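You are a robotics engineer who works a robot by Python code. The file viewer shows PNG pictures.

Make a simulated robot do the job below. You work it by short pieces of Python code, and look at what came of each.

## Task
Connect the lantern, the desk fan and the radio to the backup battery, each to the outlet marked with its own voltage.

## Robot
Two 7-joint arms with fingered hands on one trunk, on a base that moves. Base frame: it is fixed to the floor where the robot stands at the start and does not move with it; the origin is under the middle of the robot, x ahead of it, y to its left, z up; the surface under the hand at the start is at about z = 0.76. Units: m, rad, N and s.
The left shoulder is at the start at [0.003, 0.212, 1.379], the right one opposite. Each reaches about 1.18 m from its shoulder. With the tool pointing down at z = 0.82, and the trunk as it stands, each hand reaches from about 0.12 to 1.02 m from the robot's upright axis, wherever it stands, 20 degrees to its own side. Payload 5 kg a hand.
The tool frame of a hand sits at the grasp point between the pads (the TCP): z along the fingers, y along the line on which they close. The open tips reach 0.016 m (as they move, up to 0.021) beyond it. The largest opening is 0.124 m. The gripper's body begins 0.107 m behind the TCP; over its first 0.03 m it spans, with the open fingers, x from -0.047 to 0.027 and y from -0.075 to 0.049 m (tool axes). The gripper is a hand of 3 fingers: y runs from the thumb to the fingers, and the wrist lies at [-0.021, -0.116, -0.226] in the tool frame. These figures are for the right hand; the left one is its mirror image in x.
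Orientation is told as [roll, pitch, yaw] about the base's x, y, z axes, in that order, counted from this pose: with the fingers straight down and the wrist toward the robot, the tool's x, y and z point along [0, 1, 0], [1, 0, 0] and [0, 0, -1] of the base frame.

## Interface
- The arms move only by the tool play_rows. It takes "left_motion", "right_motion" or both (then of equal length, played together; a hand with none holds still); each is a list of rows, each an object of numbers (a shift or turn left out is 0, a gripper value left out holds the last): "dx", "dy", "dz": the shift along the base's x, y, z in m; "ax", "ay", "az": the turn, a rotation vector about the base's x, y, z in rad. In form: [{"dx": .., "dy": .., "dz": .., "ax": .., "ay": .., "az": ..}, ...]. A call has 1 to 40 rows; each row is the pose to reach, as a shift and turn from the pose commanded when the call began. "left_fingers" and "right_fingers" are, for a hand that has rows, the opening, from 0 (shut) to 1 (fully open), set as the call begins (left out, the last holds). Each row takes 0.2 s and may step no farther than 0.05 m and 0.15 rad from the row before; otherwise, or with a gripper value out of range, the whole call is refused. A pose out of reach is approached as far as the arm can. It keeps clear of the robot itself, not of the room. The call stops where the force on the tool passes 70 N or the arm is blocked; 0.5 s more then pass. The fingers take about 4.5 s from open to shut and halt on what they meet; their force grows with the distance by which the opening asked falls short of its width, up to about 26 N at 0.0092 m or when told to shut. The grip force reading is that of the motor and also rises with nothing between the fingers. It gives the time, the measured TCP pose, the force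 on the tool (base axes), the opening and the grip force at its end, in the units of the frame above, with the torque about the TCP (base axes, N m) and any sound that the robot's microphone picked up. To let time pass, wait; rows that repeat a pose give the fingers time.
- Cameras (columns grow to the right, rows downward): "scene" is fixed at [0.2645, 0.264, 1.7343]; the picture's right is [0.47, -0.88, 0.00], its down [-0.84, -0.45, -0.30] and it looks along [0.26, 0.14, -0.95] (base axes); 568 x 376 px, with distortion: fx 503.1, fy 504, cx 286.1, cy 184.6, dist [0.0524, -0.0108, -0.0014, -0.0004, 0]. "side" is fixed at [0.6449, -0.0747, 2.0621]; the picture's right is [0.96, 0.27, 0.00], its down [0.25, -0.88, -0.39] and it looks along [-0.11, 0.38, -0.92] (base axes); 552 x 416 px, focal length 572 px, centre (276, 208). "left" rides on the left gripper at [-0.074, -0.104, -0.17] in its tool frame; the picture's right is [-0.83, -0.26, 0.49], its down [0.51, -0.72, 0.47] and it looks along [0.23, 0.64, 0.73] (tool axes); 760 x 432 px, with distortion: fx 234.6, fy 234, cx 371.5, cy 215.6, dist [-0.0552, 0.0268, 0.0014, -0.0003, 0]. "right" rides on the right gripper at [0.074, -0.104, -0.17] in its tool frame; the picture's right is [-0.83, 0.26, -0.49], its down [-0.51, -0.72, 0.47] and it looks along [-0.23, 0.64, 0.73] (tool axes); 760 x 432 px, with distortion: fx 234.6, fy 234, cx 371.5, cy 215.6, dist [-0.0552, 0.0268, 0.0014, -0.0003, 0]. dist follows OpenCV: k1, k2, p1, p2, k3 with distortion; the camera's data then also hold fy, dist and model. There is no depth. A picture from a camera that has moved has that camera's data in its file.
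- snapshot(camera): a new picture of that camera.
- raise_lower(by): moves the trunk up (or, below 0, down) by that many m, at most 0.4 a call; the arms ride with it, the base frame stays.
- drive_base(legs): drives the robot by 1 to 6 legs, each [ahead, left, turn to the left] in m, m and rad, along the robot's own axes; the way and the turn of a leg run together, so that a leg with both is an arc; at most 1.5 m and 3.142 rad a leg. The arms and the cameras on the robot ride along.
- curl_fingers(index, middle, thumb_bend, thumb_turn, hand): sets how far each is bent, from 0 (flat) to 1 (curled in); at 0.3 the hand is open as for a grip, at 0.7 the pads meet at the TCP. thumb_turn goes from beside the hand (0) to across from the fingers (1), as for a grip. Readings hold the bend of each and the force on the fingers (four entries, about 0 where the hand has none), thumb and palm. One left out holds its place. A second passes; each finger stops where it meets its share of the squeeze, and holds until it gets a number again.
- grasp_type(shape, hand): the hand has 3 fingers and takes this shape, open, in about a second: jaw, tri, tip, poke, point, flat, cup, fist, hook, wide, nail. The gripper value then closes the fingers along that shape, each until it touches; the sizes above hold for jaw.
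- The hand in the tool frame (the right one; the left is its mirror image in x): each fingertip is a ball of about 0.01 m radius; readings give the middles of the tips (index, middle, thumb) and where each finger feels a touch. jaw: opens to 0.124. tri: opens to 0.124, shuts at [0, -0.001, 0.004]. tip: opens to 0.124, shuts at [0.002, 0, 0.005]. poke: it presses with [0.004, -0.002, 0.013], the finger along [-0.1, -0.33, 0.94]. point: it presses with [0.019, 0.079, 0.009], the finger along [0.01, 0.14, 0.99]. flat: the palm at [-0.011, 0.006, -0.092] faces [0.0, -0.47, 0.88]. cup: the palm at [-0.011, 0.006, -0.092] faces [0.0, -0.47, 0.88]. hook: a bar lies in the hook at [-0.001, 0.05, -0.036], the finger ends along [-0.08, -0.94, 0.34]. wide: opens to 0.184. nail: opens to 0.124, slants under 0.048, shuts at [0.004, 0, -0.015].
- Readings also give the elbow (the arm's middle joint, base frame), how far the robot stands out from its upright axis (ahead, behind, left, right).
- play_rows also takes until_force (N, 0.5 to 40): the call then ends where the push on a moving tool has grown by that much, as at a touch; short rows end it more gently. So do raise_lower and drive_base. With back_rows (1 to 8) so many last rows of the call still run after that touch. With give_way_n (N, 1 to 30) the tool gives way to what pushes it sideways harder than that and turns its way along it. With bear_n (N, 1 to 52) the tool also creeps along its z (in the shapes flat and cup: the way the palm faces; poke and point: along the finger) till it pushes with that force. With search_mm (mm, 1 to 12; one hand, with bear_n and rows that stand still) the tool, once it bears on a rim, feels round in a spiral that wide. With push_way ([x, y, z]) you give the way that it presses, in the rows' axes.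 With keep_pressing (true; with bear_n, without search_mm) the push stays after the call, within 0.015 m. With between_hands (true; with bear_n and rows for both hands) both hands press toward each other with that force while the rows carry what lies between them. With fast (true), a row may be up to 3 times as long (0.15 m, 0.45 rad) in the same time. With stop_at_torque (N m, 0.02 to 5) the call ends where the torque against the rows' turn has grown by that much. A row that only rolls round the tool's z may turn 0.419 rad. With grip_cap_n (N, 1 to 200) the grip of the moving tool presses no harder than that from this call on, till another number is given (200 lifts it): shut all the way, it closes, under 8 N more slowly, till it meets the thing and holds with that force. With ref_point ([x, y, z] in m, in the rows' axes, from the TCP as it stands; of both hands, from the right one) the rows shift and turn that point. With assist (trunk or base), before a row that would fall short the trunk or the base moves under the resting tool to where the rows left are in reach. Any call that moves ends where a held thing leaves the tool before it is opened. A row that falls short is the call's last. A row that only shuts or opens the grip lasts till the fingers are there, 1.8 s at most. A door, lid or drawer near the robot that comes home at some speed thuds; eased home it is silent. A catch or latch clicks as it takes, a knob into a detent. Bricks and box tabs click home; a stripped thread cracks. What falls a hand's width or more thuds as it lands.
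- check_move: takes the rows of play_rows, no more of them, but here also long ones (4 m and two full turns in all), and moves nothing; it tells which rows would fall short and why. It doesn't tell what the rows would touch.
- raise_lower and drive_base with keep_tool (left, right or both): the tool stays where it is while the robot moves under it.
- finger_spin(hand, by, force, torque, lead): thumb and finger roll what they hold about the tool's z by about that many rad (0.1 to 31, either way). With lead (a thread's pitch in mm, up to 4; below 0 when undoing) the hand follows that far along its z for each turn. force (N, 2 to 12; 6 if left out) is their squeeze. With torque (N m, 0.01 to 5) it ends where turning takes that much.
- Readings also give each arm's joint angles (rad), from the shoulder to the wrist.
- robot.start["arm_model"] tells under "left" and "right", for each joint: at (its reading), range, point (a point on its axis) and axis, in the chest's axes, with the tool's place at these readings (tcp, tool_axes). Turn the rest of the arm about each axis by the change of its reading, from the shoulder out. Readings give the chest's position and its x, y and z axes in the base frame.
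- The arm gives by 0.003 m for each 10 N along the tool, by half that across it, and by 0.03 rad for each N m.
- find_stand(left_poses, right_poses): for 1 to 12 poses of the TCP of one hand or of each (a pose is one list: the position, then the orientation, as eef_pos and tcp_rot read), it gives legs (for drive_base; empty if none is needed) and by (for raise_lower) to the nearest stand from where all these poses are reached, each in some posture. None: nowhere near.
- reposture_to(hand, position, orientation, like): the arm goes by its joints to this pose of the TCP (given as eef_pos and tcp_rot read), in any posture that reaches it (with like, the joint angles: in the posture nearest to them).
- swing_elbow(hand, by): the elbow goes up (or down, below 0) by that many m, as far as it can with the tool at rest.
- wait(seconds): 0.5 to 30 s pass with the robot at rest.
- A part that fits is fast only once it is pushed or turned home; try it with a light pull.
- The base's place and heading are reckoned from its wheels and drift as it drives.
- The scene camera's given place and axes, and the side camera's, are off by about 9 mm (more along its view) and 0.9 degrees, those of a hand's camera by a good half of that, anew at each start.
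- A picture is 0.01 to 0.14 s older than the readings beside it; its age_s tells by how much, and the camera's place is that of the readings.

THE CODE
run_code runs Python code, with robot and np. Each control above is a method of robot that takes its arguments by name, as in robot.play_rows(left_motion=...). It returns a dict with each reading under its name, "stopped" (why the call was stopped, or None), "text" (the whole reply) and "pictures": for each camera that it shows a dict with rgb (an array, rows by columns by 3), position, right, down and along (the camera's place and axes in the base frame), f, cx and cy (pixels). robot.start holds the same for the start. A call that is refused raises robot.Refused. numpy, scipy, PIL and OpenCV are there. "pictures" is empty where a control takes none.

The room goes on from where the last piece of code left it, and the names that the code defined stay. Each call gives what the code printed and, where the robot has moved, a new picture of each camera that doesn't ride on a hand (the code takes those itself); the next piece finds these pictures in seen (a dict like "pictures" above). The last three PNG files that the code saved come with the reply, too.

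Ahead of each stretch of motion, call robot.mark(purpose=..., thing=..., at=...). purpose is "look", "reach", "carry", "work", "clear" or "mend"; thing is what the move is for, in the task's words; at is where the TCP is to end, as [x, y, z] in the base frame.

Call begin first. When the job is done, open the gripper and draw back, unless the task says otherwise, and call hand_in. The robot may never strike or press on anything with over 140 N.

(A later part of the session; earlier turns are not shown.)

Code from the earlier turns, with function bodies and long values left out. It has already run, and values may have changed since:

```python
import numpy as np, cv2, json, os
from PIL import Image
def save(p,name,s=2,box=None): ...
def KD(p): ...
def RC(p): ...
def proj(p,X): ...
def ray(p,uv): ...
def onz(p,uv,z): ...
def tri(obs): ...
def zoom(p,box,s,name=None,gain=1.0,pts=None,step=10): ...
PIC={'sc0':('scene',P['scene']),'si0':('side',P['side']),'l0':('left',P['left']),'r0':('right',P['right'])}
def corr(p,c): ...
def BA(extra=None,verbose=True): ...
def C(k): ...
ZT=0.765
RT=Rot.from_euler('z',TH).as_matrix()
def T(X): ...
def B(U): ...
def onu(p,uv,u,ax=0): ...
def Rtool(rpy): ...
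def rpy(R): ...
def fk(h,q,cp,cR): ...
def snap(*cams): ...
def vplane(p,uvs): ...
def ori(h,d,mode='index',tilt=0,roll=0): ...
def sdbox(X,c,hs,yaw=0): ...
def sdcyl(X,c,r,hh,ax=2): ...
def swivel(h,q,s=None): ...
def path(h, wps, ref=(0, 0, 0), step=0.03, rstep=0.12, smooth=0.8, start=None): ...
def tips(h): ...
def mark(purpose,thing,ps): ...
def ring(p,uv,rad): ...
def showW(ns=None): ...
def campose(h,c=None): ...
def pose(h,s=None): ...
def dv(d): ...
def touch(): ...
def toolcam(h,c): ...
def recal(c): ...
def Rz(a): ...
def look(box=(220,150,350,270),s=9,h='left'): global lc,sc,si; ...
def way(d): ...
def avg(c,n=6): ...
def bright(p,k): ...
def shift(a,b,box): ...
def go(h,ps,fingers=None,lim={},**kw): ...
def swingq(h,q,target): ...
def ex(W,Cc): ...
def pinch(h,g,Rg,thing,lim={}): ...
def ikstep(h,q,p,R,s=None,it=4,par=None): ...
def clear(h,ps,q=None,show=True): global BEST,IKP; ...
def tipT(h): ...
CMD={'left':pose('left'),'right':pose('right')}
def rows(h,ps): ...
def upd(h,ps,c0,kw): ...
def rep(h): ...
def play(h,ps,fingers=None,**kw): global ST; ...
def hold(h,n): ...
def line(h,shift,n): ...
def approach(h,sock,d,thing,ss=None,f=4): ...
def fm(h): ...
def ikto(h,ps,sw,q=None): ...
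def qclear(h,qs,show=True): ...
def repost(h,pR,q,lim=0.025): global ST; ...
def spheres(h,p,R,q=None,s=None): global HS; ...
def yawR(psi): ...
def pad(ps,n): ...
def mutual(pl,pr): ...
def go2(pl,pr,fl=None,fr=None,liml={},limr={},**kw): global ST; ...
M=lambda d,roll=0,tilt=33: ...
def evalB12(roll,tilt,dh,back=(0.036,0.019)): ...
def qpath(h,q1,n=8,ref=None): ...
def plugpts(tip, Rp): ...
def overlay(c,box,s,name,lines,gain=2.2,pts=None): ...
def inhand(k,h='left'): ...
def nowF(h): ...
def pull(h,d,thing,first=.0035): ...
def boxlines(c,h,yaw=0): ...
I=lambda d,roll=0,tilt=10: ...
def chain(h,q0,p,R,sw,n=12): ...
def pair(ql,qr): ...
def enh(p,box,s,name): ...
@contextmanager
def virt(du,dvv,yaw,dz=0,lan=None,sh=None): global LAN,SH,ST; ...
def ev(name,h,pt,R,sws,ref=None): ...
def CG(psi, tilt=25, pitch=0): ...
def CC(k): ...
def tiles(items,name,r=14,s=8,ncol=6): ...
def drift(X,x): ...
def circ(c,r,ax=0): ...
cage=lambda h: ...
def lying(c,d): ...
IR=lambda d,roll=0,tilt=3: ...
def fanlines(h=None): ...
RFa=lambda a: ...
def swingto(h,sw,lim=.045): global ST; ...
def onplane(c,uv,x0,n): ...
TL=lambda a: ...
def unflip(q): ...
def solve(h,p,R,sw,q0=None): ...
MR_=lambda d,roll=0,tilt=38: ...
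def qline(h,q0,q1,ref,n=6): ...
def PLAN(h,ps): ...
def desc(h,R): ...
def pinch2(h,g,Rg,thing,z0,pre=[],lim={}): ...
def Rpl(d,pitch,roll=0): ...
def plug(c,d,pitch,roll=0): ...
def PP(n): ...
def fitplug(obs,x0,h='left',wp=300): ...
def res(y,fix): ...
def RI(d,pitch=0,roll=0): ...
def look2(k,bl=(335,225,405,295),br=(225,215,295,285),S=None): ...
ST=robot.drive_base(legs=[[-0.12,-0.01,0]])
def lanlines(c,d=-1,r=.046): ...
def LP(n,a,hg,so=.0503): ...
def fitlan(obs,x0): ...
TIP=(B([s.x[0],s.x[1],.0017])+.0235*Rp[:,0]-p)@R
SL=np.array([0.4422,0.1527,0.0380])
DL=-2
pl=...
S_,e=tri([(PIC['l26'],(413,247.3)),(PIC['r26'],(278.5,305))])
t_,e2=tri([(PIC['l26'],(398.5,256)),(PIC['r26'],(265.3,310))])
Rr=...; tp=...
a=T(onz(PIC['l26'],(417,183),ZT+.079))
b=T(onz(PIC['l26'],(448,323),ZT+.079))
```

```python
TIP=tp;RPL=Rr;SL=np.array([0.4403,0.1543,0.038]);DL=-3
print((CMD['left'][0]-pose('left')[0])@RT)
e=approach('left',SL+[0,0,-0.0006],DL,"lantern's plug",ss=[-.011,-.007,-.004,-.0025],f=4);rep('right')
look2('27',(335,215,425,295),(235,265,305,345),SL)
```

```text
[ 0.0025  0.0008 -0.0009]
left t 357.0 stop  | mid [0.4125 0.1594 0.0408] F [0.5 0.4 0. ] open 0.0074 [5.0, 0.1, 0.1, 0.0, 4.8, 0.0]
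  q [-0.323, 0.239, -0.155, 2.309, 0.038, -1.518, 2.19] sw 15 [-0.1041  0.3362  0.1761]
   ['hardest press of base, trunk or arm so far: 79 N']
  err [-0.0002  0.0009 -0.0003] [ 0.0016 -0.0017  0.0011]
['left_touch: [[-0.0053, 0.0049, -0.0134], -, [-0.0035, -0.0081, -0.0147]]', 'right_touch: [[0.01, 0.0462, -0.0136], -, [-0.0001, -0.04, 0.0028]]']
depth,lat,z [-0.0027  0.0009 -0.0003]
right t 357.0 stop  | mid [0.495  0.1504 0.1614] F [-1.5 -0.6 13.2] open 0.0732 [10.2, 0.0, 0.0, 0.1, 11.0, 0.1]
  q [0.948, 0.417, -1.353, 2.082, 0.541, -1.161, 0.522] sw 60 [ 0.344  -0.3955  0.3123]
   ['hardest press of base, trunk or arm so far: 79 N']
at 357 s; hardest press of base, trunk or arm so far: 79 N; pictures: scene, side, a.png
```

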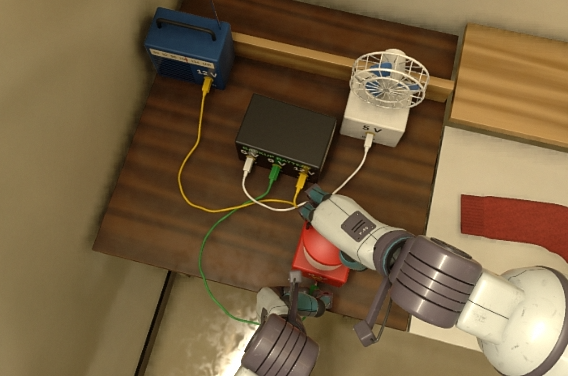

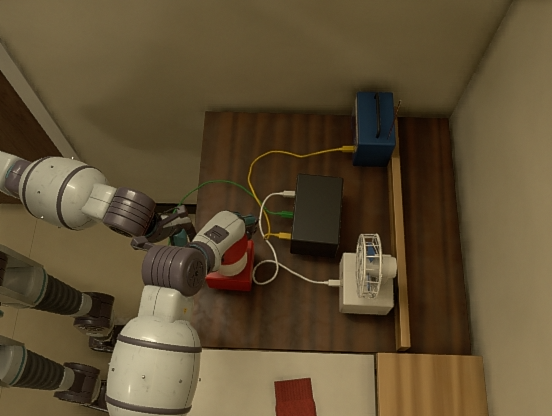

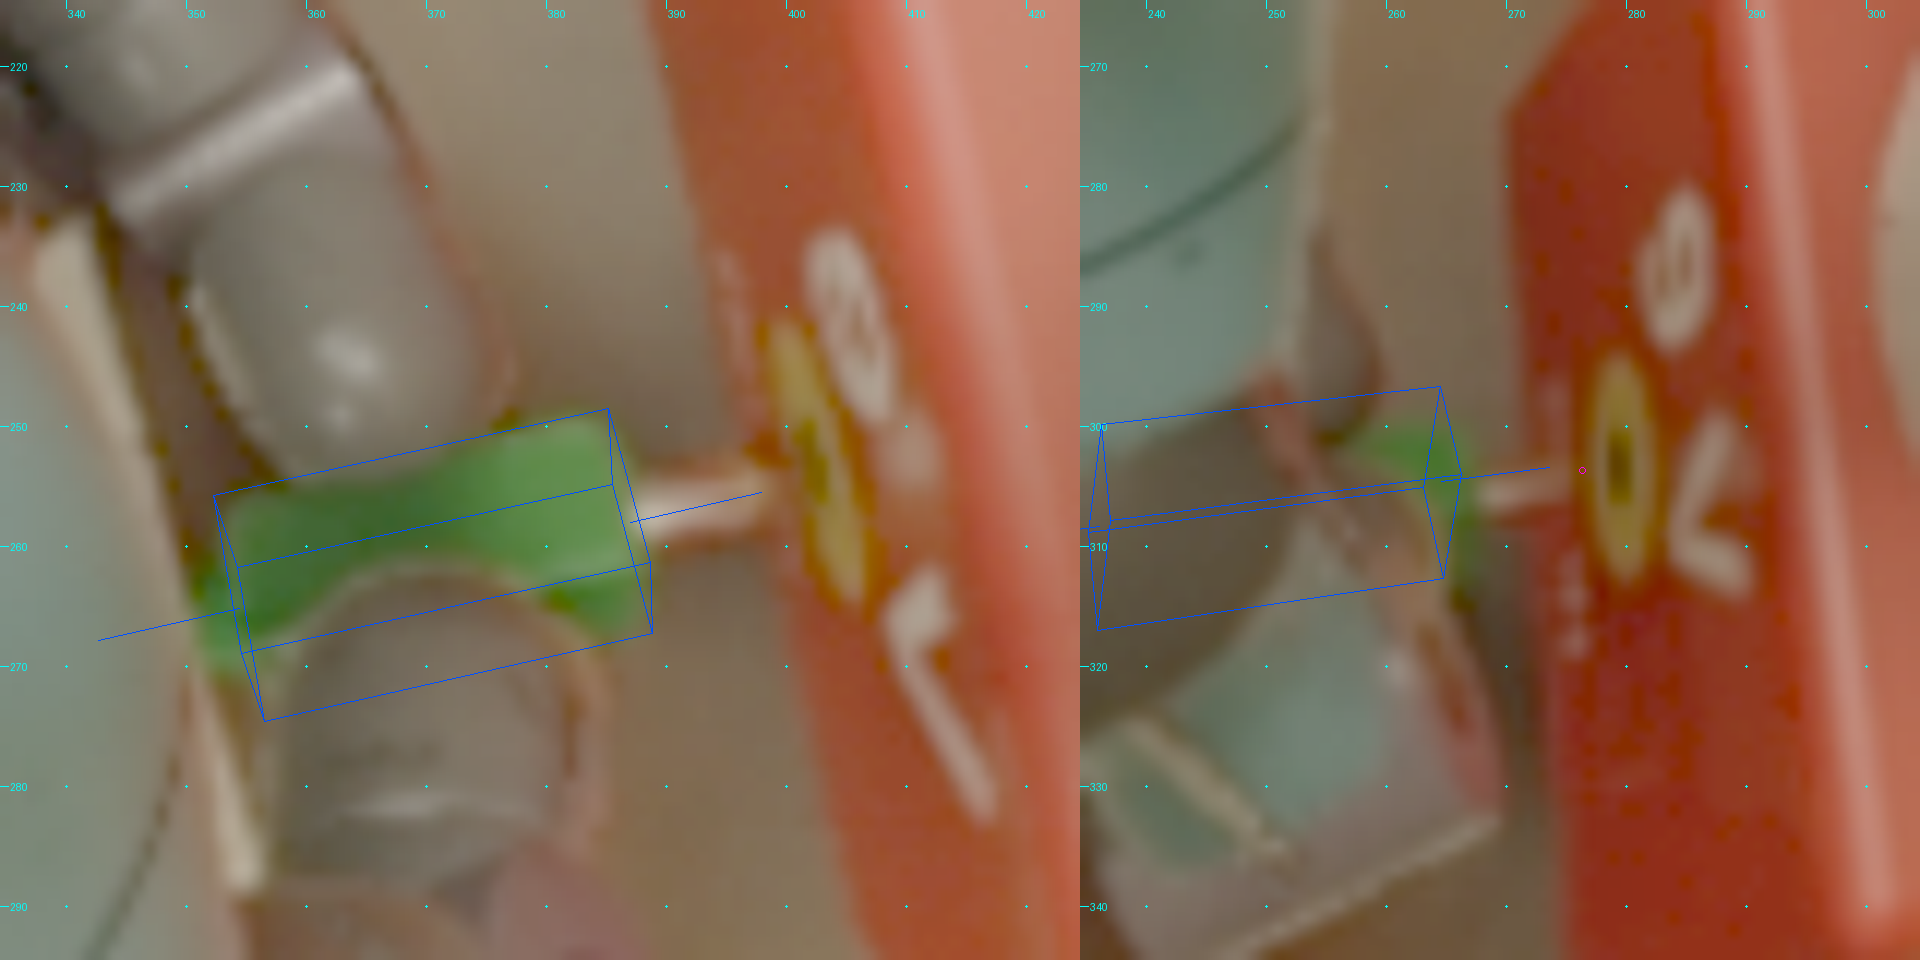

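```python
SL2=SL+[0,0.0009,-0.0015]
e=approach('left',SL2,DL,"lantern's plug",ss=[-.001,.0005,.002,.0035,.005,.0065,.008],f=3);rep('right')
look2('28',(335,215,425,295),(235,265,305,345),SL)
```

```text
left t 358.8 stop stopped in row 7 (left hand): the force on the tool changed by as much as w | mid [0.4203 0.1577 0.0413] F [-0.6 -0.2  0.1] open 0.0075 [7.0, 0.0, 0.0, 0.0, 6.9, 0.0]
  q [-0.309, 0.236, -0.154, 2.299, 0.042, -1.522, 2.185] sw 15 [-0.0981  0.3344  0.1735]
   ['hardest press of base, trunk or arm so far: 79 N']
  err [-0.0036 -0.0016  0.0012] [ 0.0005 -0.0013  0.0017]
['left_touch: [[-0.004, 0.005, -0.0126], -, [-0.0042, -0.008, -0.0158]]', 'right_touch: [[0.0073, 0.0458, -0.0173], -, [0.0012, -0.0404, 0.0045]]']
depth,lat,z [ 0.0045 -0.0017  0.0013]
right t 358.8 stop stopped in row 7 (left hand): the force on the tool changed by as much as w | mid [0.493  0.1507 0.1564] F [ 0.1 -1.3 13.3] open 0.0737 [11.2, 0.0, 0.0, 0.0, 11.1, 0.1]
  q [0.942, 0.419, -1.354, 2.077, 0.538, -1.154, 0.518] sw 60 [ 0.3419 -0.3961  0.3105]
   ['hardest press of base, trunk or arm so far: 79 N']
at 359 s; hardest press of base, trunk or arm so far: 79 N; pictures: scene, side, a.png
```

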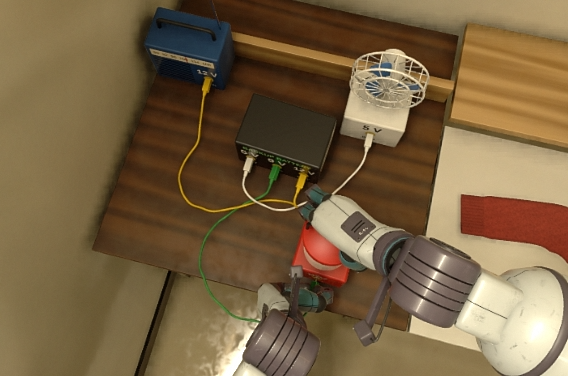

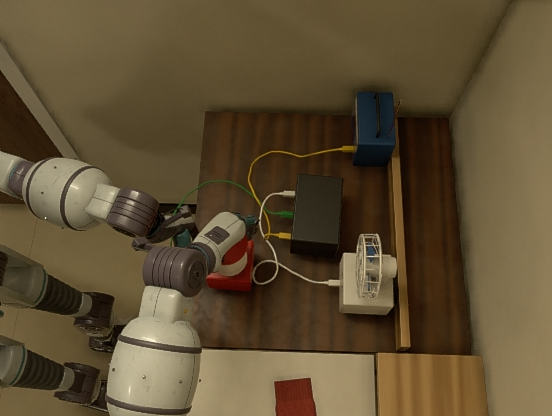

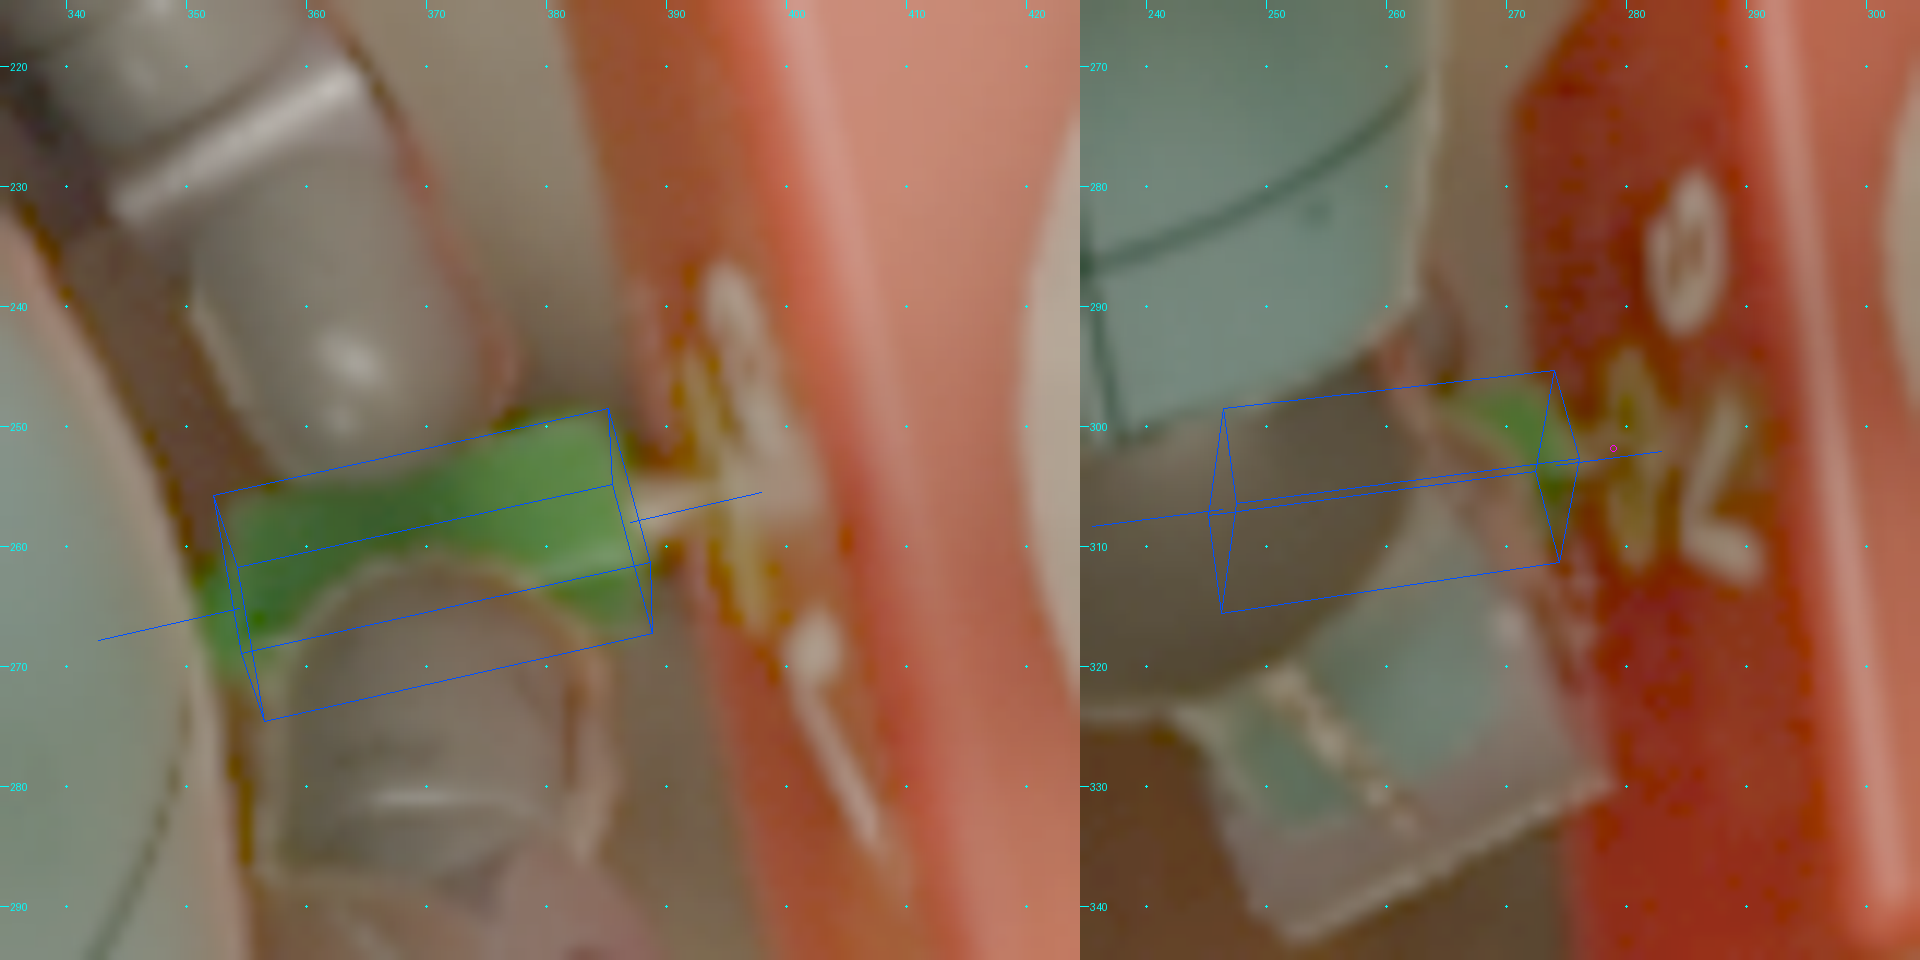

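```python
print((CMD['left'][0]-pose('left')[0])@RT)
mark('work',"lantern's plug",line('left',0.005*dv(DL),1))
play('left',hold('left',3),0.0,grip_cap_n=22,bear_n=4,push_way=way(DL));touch();print((tipT('left')-SL)@Rz(DL))
if min(ST['left_finger forces'][0],ST['left_finger forces'][4])>12:
    play('left',hold('left',8),bear_n=13.5,push_way=way(DL));touch();print((tipT('left')-SL)@Rz(DL))
rep('right');look2('29',(335,215,425,295),(235,265,305,345),SL)
```

```text
[ 0.0001  0.0018 -0.0012]
left t 359.9 stop  | mid [0.421  0.1598 0.0415] F [-3.2  2.2 -1.5] open 0.0064 [17.6, 0.0, 0.1, 0.1, 15.9, 0.0]
  q [-0.307, 0.236, -0.152, 2.299, 0.044, -1.524, 2.185] sw 15 [-0.0975  0.3345  0.1732]
   ['hardest press of base, trunk or arm so far: 79 N']
  err [ 0.0006 -0.0001  0.0013] [0.0013 0.0009 0.0014]
['left_touch: [[-0.0032, 0.0046, -0.0115], -, [-0.0023, -0.0079, -0.0123]]', 'right_touch: [[0.0077, 0.0459, -0.0169], -, [0.0012, -0.0401, 0.0046]]']
[ 0.0051  0.0009 -0.0002]
left t 361.9 stop  | mid [0.4247 0.1598 0.0418] F [-6.7  0.9  1. ] open 0.0064 [21.0, 0.0, 0.1, 0.0, 21.3, 0.0]
  q [-0.295, 0.232, -0.15, 2.29, 0.045, -1.529, 2.182] sw 14 [-0.0926  0.3323  0.1709]
   ['hardest press of base, trunk or arm so far: 79 N']
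  err [0.0033 0.0002 0.002 ] [ 0.0005 -0.      0.0001]
['left_touch: [[-0.002, 0.0044, -0.0086], -, [0.0008, -0.0075, -0.0106]]', 'right_touch: [[0.008, 0.0456, -0.0171], -, [0.0006, -0.0412, 0.0038]]']
[0.0092 0.0013 0.0005]
right t 361.9 stop  | mid [0.4942 0.1508 0.1574] F [ 1.1 -0.8 12.7] open 0.0732 [11.9, 0.0, 0.0, 0.0, 10.9, 0.1]
  q [0.941, 0.417, -1.354, 2.077, 0.536, -1.155, 0.522] sw 60 [ 0.3416 -0.3951  0.3102]
   ['hardest press of base, trunk or arm so far: 79 N']
at 362 s; hardest press of base, trunk or arm so far: 79 N; pictures: scene, side, a.png
```

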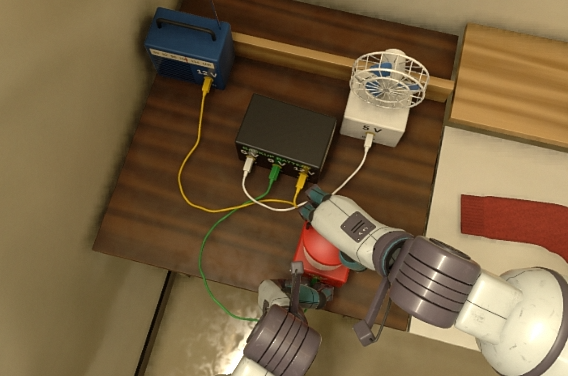

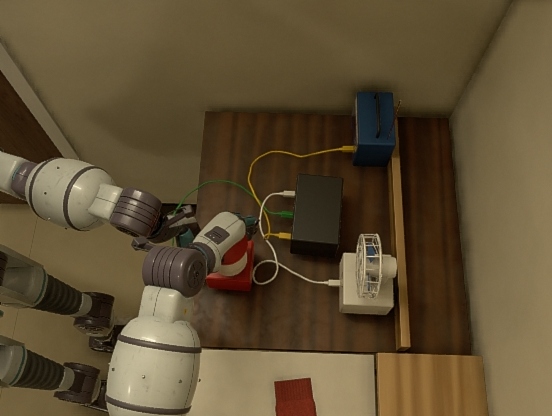

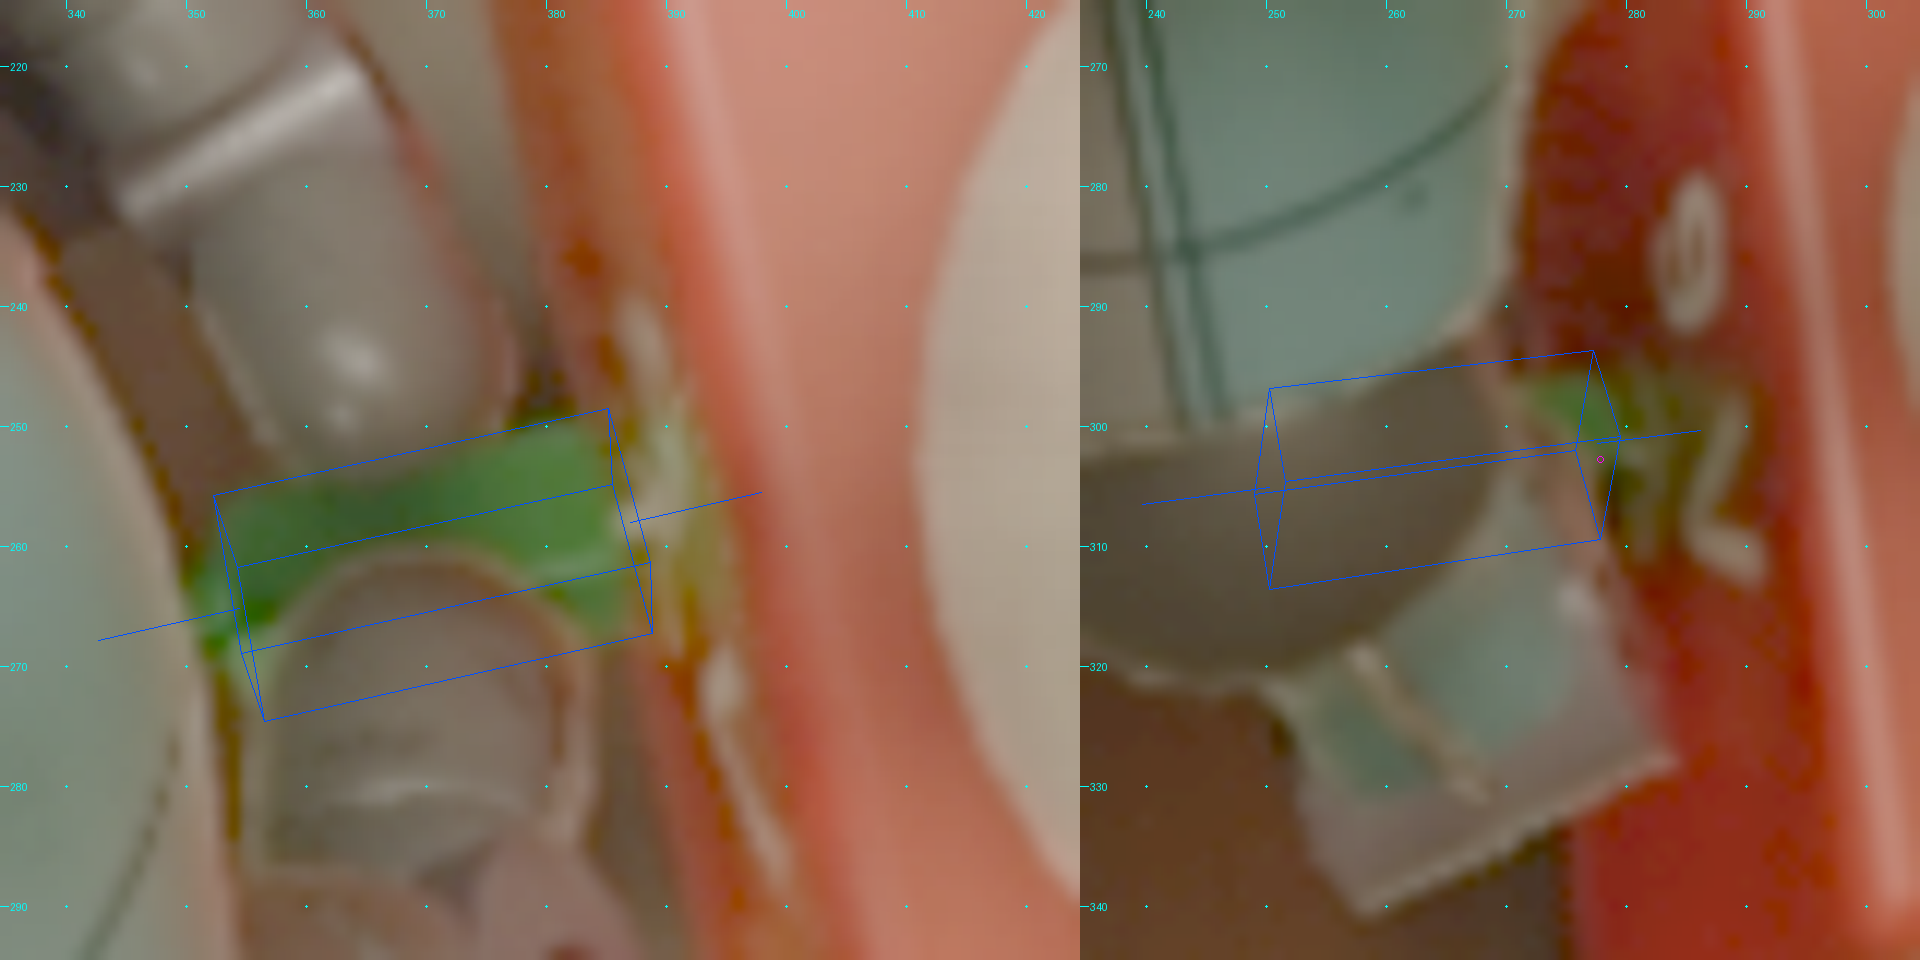

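```python
play('left',hold('left',8),0.0,grip_cap_n=24,bear_n=16,push_way=way(DL));touch();print((tipT('left')-SL)@Rz(DL))
rep('right');look2('30',(335,215,425,295),(235,265,305,345),SL)
```

```text
left t 364.1 stop  | mid [0.4298 0.1587 0.0427] F [-11.8   0.8   1.7] open 0.0067 [22.9, 0.0, 0.0, 0.0, 24.0, 0.0]
  q [-0.284, 0.23, -0.15, 2.285, 0.047, -1.532, 2.18] sw 14 [-0.0895  0.3325  0.1695]
   ['heard: snap', 'hardest press of base, trunk or arm so far: 79 N']
  err [ 0.0033 -0.0007  0.0029] [ 0.0009 -0.0017  0.0046]
['left_touch: [[-0.0007, 0.0049, -0.0084], -, [0.0, -0.0083, -0.0099]]', 'right_touch: [[0.0081, 0.0473, -0.0166], -, [0.0, -0.0403, 0.0031]]']
[0.0144 0.0005 0.0014]
right t 364.1 stop  | mid [0.4949 0.1504 0.1574] F [ 0.8  0.1 12.1] open 0.0732 [11.9, 0.0, 0.0, 0.0, 10.5, 0.0]
  q [0.941, 0.417, -1.354, 2.075, 0.538, -1.155, 0.522] sw 60 [ 0.34   -0.3936  0.3109]
   ['heard: snap', 'hardest press of base, trunk or arm so far: 79 N']
at 364 s; hardest press of base, trunk or arm so far: 79 N; pictures: scene, side, a.png
```

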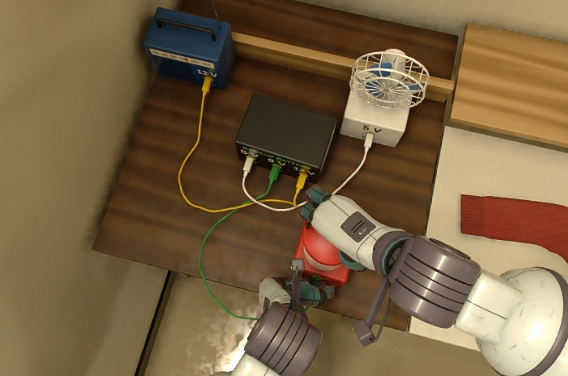

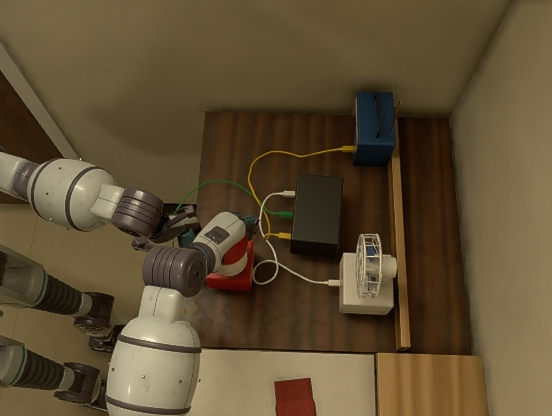

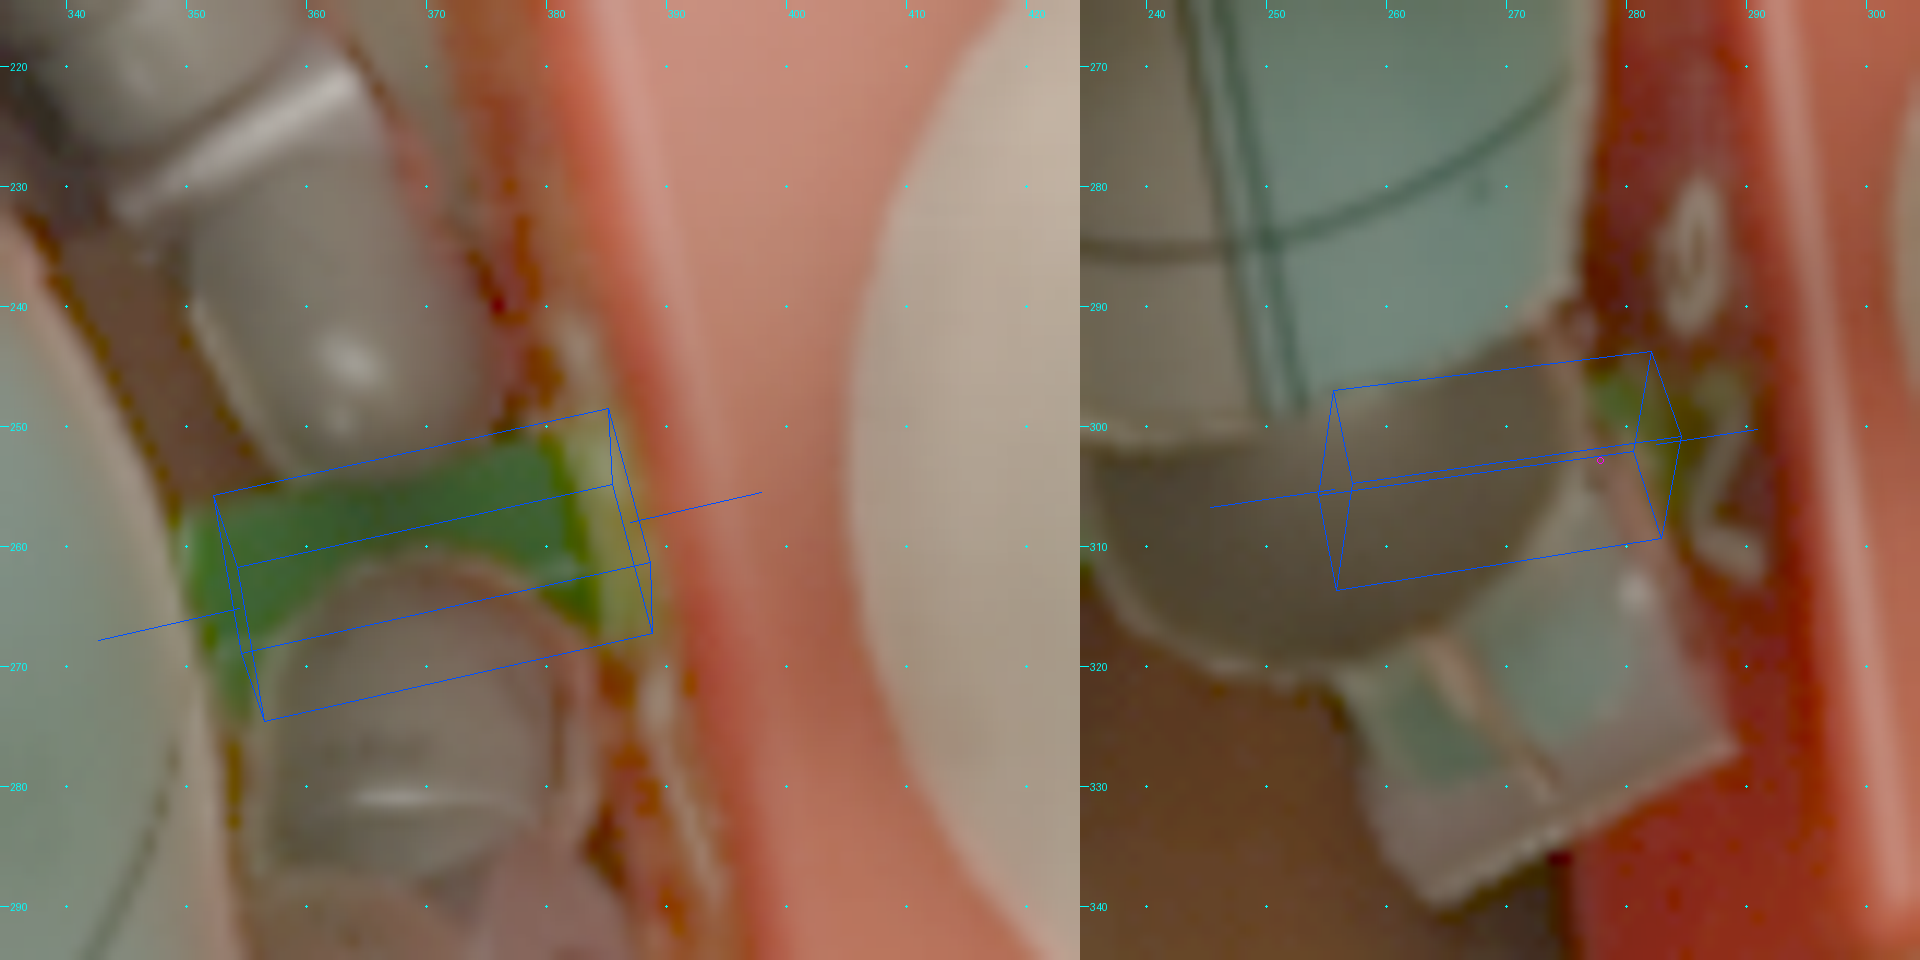

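```python
ps=line('left',-0.005*dv(DL)+[0,0,0.0004],2);mark('work',"lantern's plug",ps);play('left',ps)
f=np.array(ST['left_force'])@np.array(way(DL));print('axial',f,(tipT('left')-SL)@Rz(DL))
if f<1.5:
    play('left',line('left',-min((2.8-f)*.0004,.003)*dv(DL),1));print('axial',np.array(ST['left_force'])@np.array(way(DL)),(tipT('left')-SL)@Rz(DL))
look2('31',(335,215,425,295),(235,265,305,345),SL)
```

```text
left t 364.9 stop  | mid [0.4305 0.1577 0.042 ] F [-2.   1.8  0. ] open 0.0067 [22.4, 0.1, 0.0, 0.0, 20.9, 0.0]
  q [-0.29, 0.229, -0.15, 2.288, 0.044, -1.531, 2.18] sw 14 [-0.0926  0.3315  0.171 ]
   ['hardest press of base, trunk or arm so far: 79 N']
  err [ 0.0005 -0.0022  0.001 ] [ 0.0006 -0.0023  0.0025]
axial -2.1049094942965905 [ 0.0133 -0.0012 -0.    ]
left t 365.6 stop  | mid [0.4301 0.1581 0.0424] F [-1.3 -0.1 -1.6] open 0.0057 [13.9, 0.1, 0.0, 0.0, 12.2, 0.1]
  q [-0.291, 0.227, -0.148, 2.29, 0.044, -1.534, 2.182] sw 14 [-0.0936  0.3308  0.1708]
   ['hardest press of base, trunk or arm so far: 79 N']
  err [ 0.0006 -0.002   0.0011] [-0.0014  0.0012  0.0042]
axial -1.254552021359873 [ 0.0117 -0.0011  0.0003]
at 366 s; hardest press of base, trunk or arm so far: 79 N; pictures: scene, side, a.png
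```

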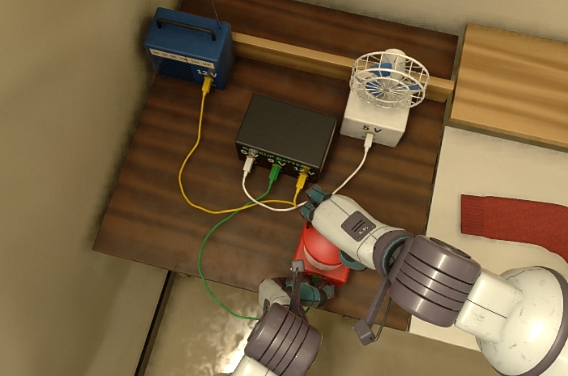

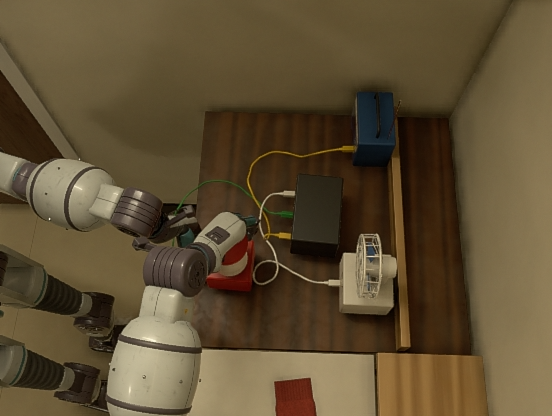

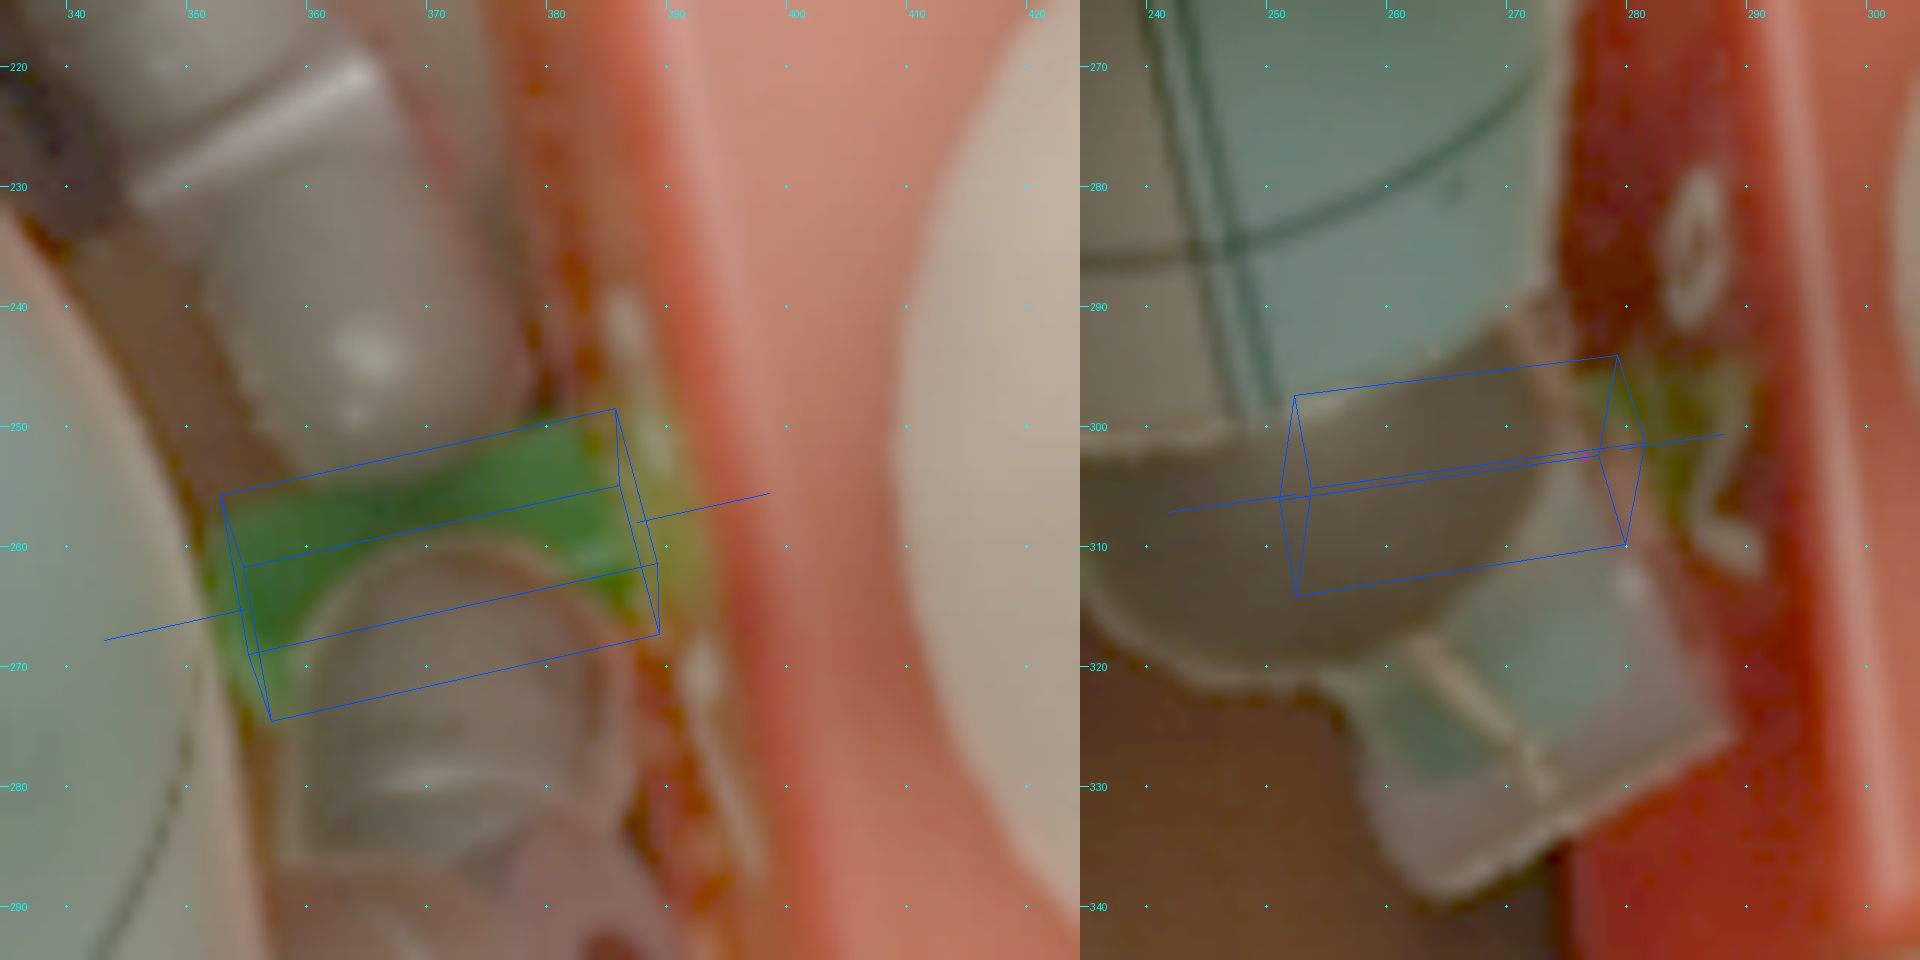

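```python
play('left',line('left',-0.0018*dv(DL),1)*2);print('axial',np.array(ST['left_force'])@np.array(way(DL)),(tipT('left')-SL)@Rz(DL))
look2('32',(335,215,425,295),(235,265,305,345),SL)
```

```text
left t 366.6 stop  | mid [0.4282 0.1572 0.041 ] F [2.6 1.  0.6] open 0.0058 [16.5, 0.1, 0.0, 0.0, 15.9, 0.0]
  q [-0.291, 0.229, -0.15, 2.29, 0.044, -1.532, 2.176] sw 14 [-0.0912  0.33    0.1722]
   ['hardest press of base, trunk or arm so far: 79 N']
  err [ 0.0021 -0.0022  0.0002] [-0.0001  0.0011  0.0007]
axial 2.5649527030124375 [ 0.0111 -0.0012 -0.0009]
at 367 s; hardest press of base, trunk or arm so far: 79 N; pictures: scene, side, a.png
```

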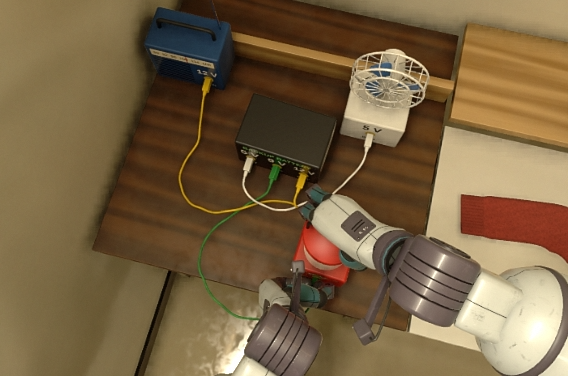

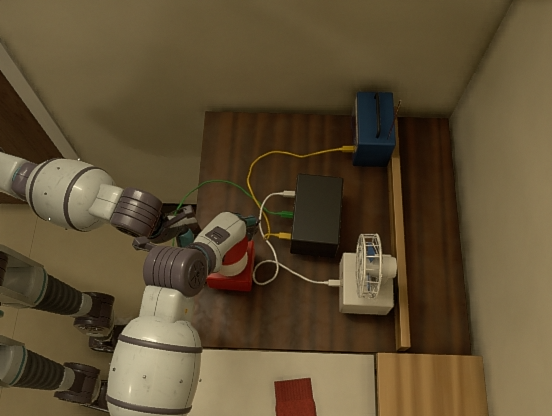

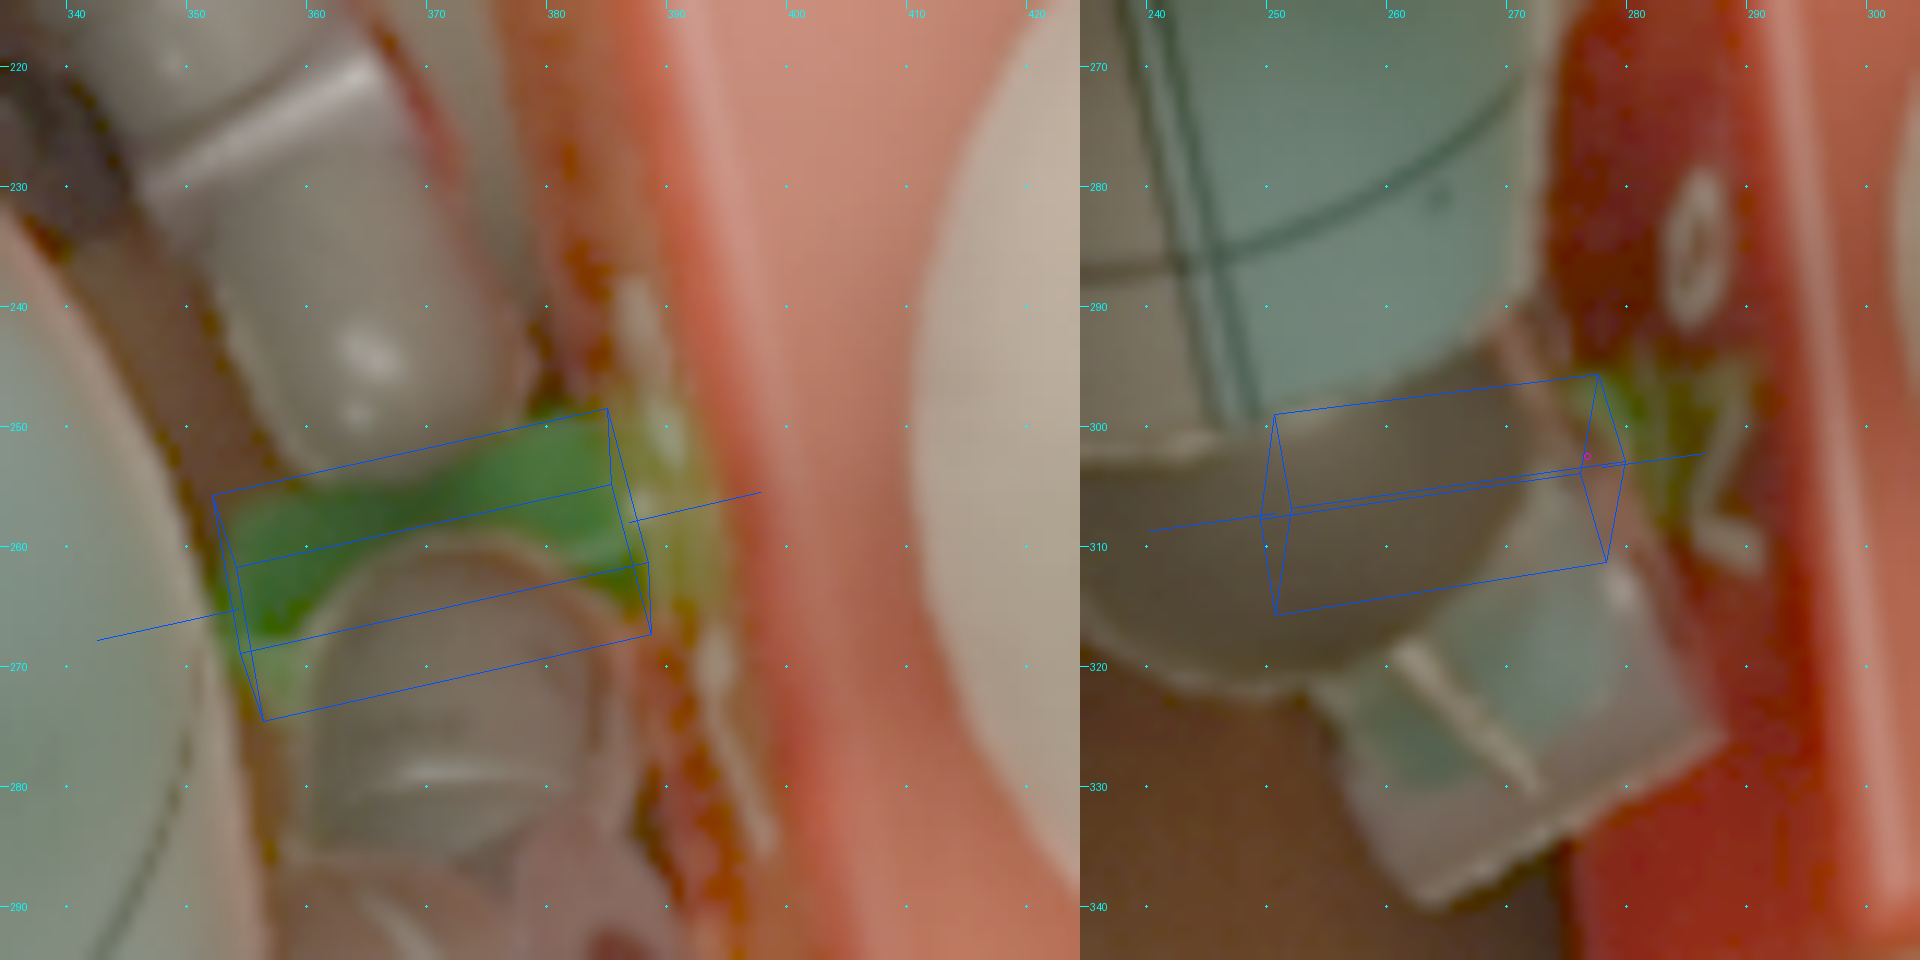

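```python
ps=line('left',0.0008*dv(DL),1)*3;mark('clear',"lantern's plug",ps);play('left',ps,0.2);touch()
PIC['l33']=avg('left',16);PIC['r33']=avg('right',16)
a=zoom(PIC['l33'],(335,225,415,295),11,None,gain=2.2);b=zoom(PIC['l30'],(335,225,415,295),11,None,gain=2.2)
im=Image.new('RGB',(1760,770));im.paste(a,(0,0));im.paste(b,(880,0));im.save('a.png')
zoom(PIC['r33'],(0,100,460,432),3,'b.png',gain=1.6,step=50)
```

```text
left t 368.6 stop  | mid [0.4263 0.1586 0.0388] F [-1.2  0.8 -0.1] open 0.0254 [0.1, 0.1, 0.0, 0.1, 0.1, 0.0]
  q [-0.293, 0.227, -0.15, 2.29, 0.042, -1.531, 2.178] sw 14 [-0.0924  0.3291  0.1723]
   ['hardest press of base, trunk or arm so far: 79 N']
  err [ 0.0015 -0.0024  0.    ] [-0.0001  0.0001  0.0018]
['right_touch: [[0.0087, 0.0456, -0.0169], -, [0.0017, -0.0398, 0.0037]]']
at 369 s; hardest press of base, trunk or arm so far: 79 N; pictures: scene, side, a.png, b.png
```

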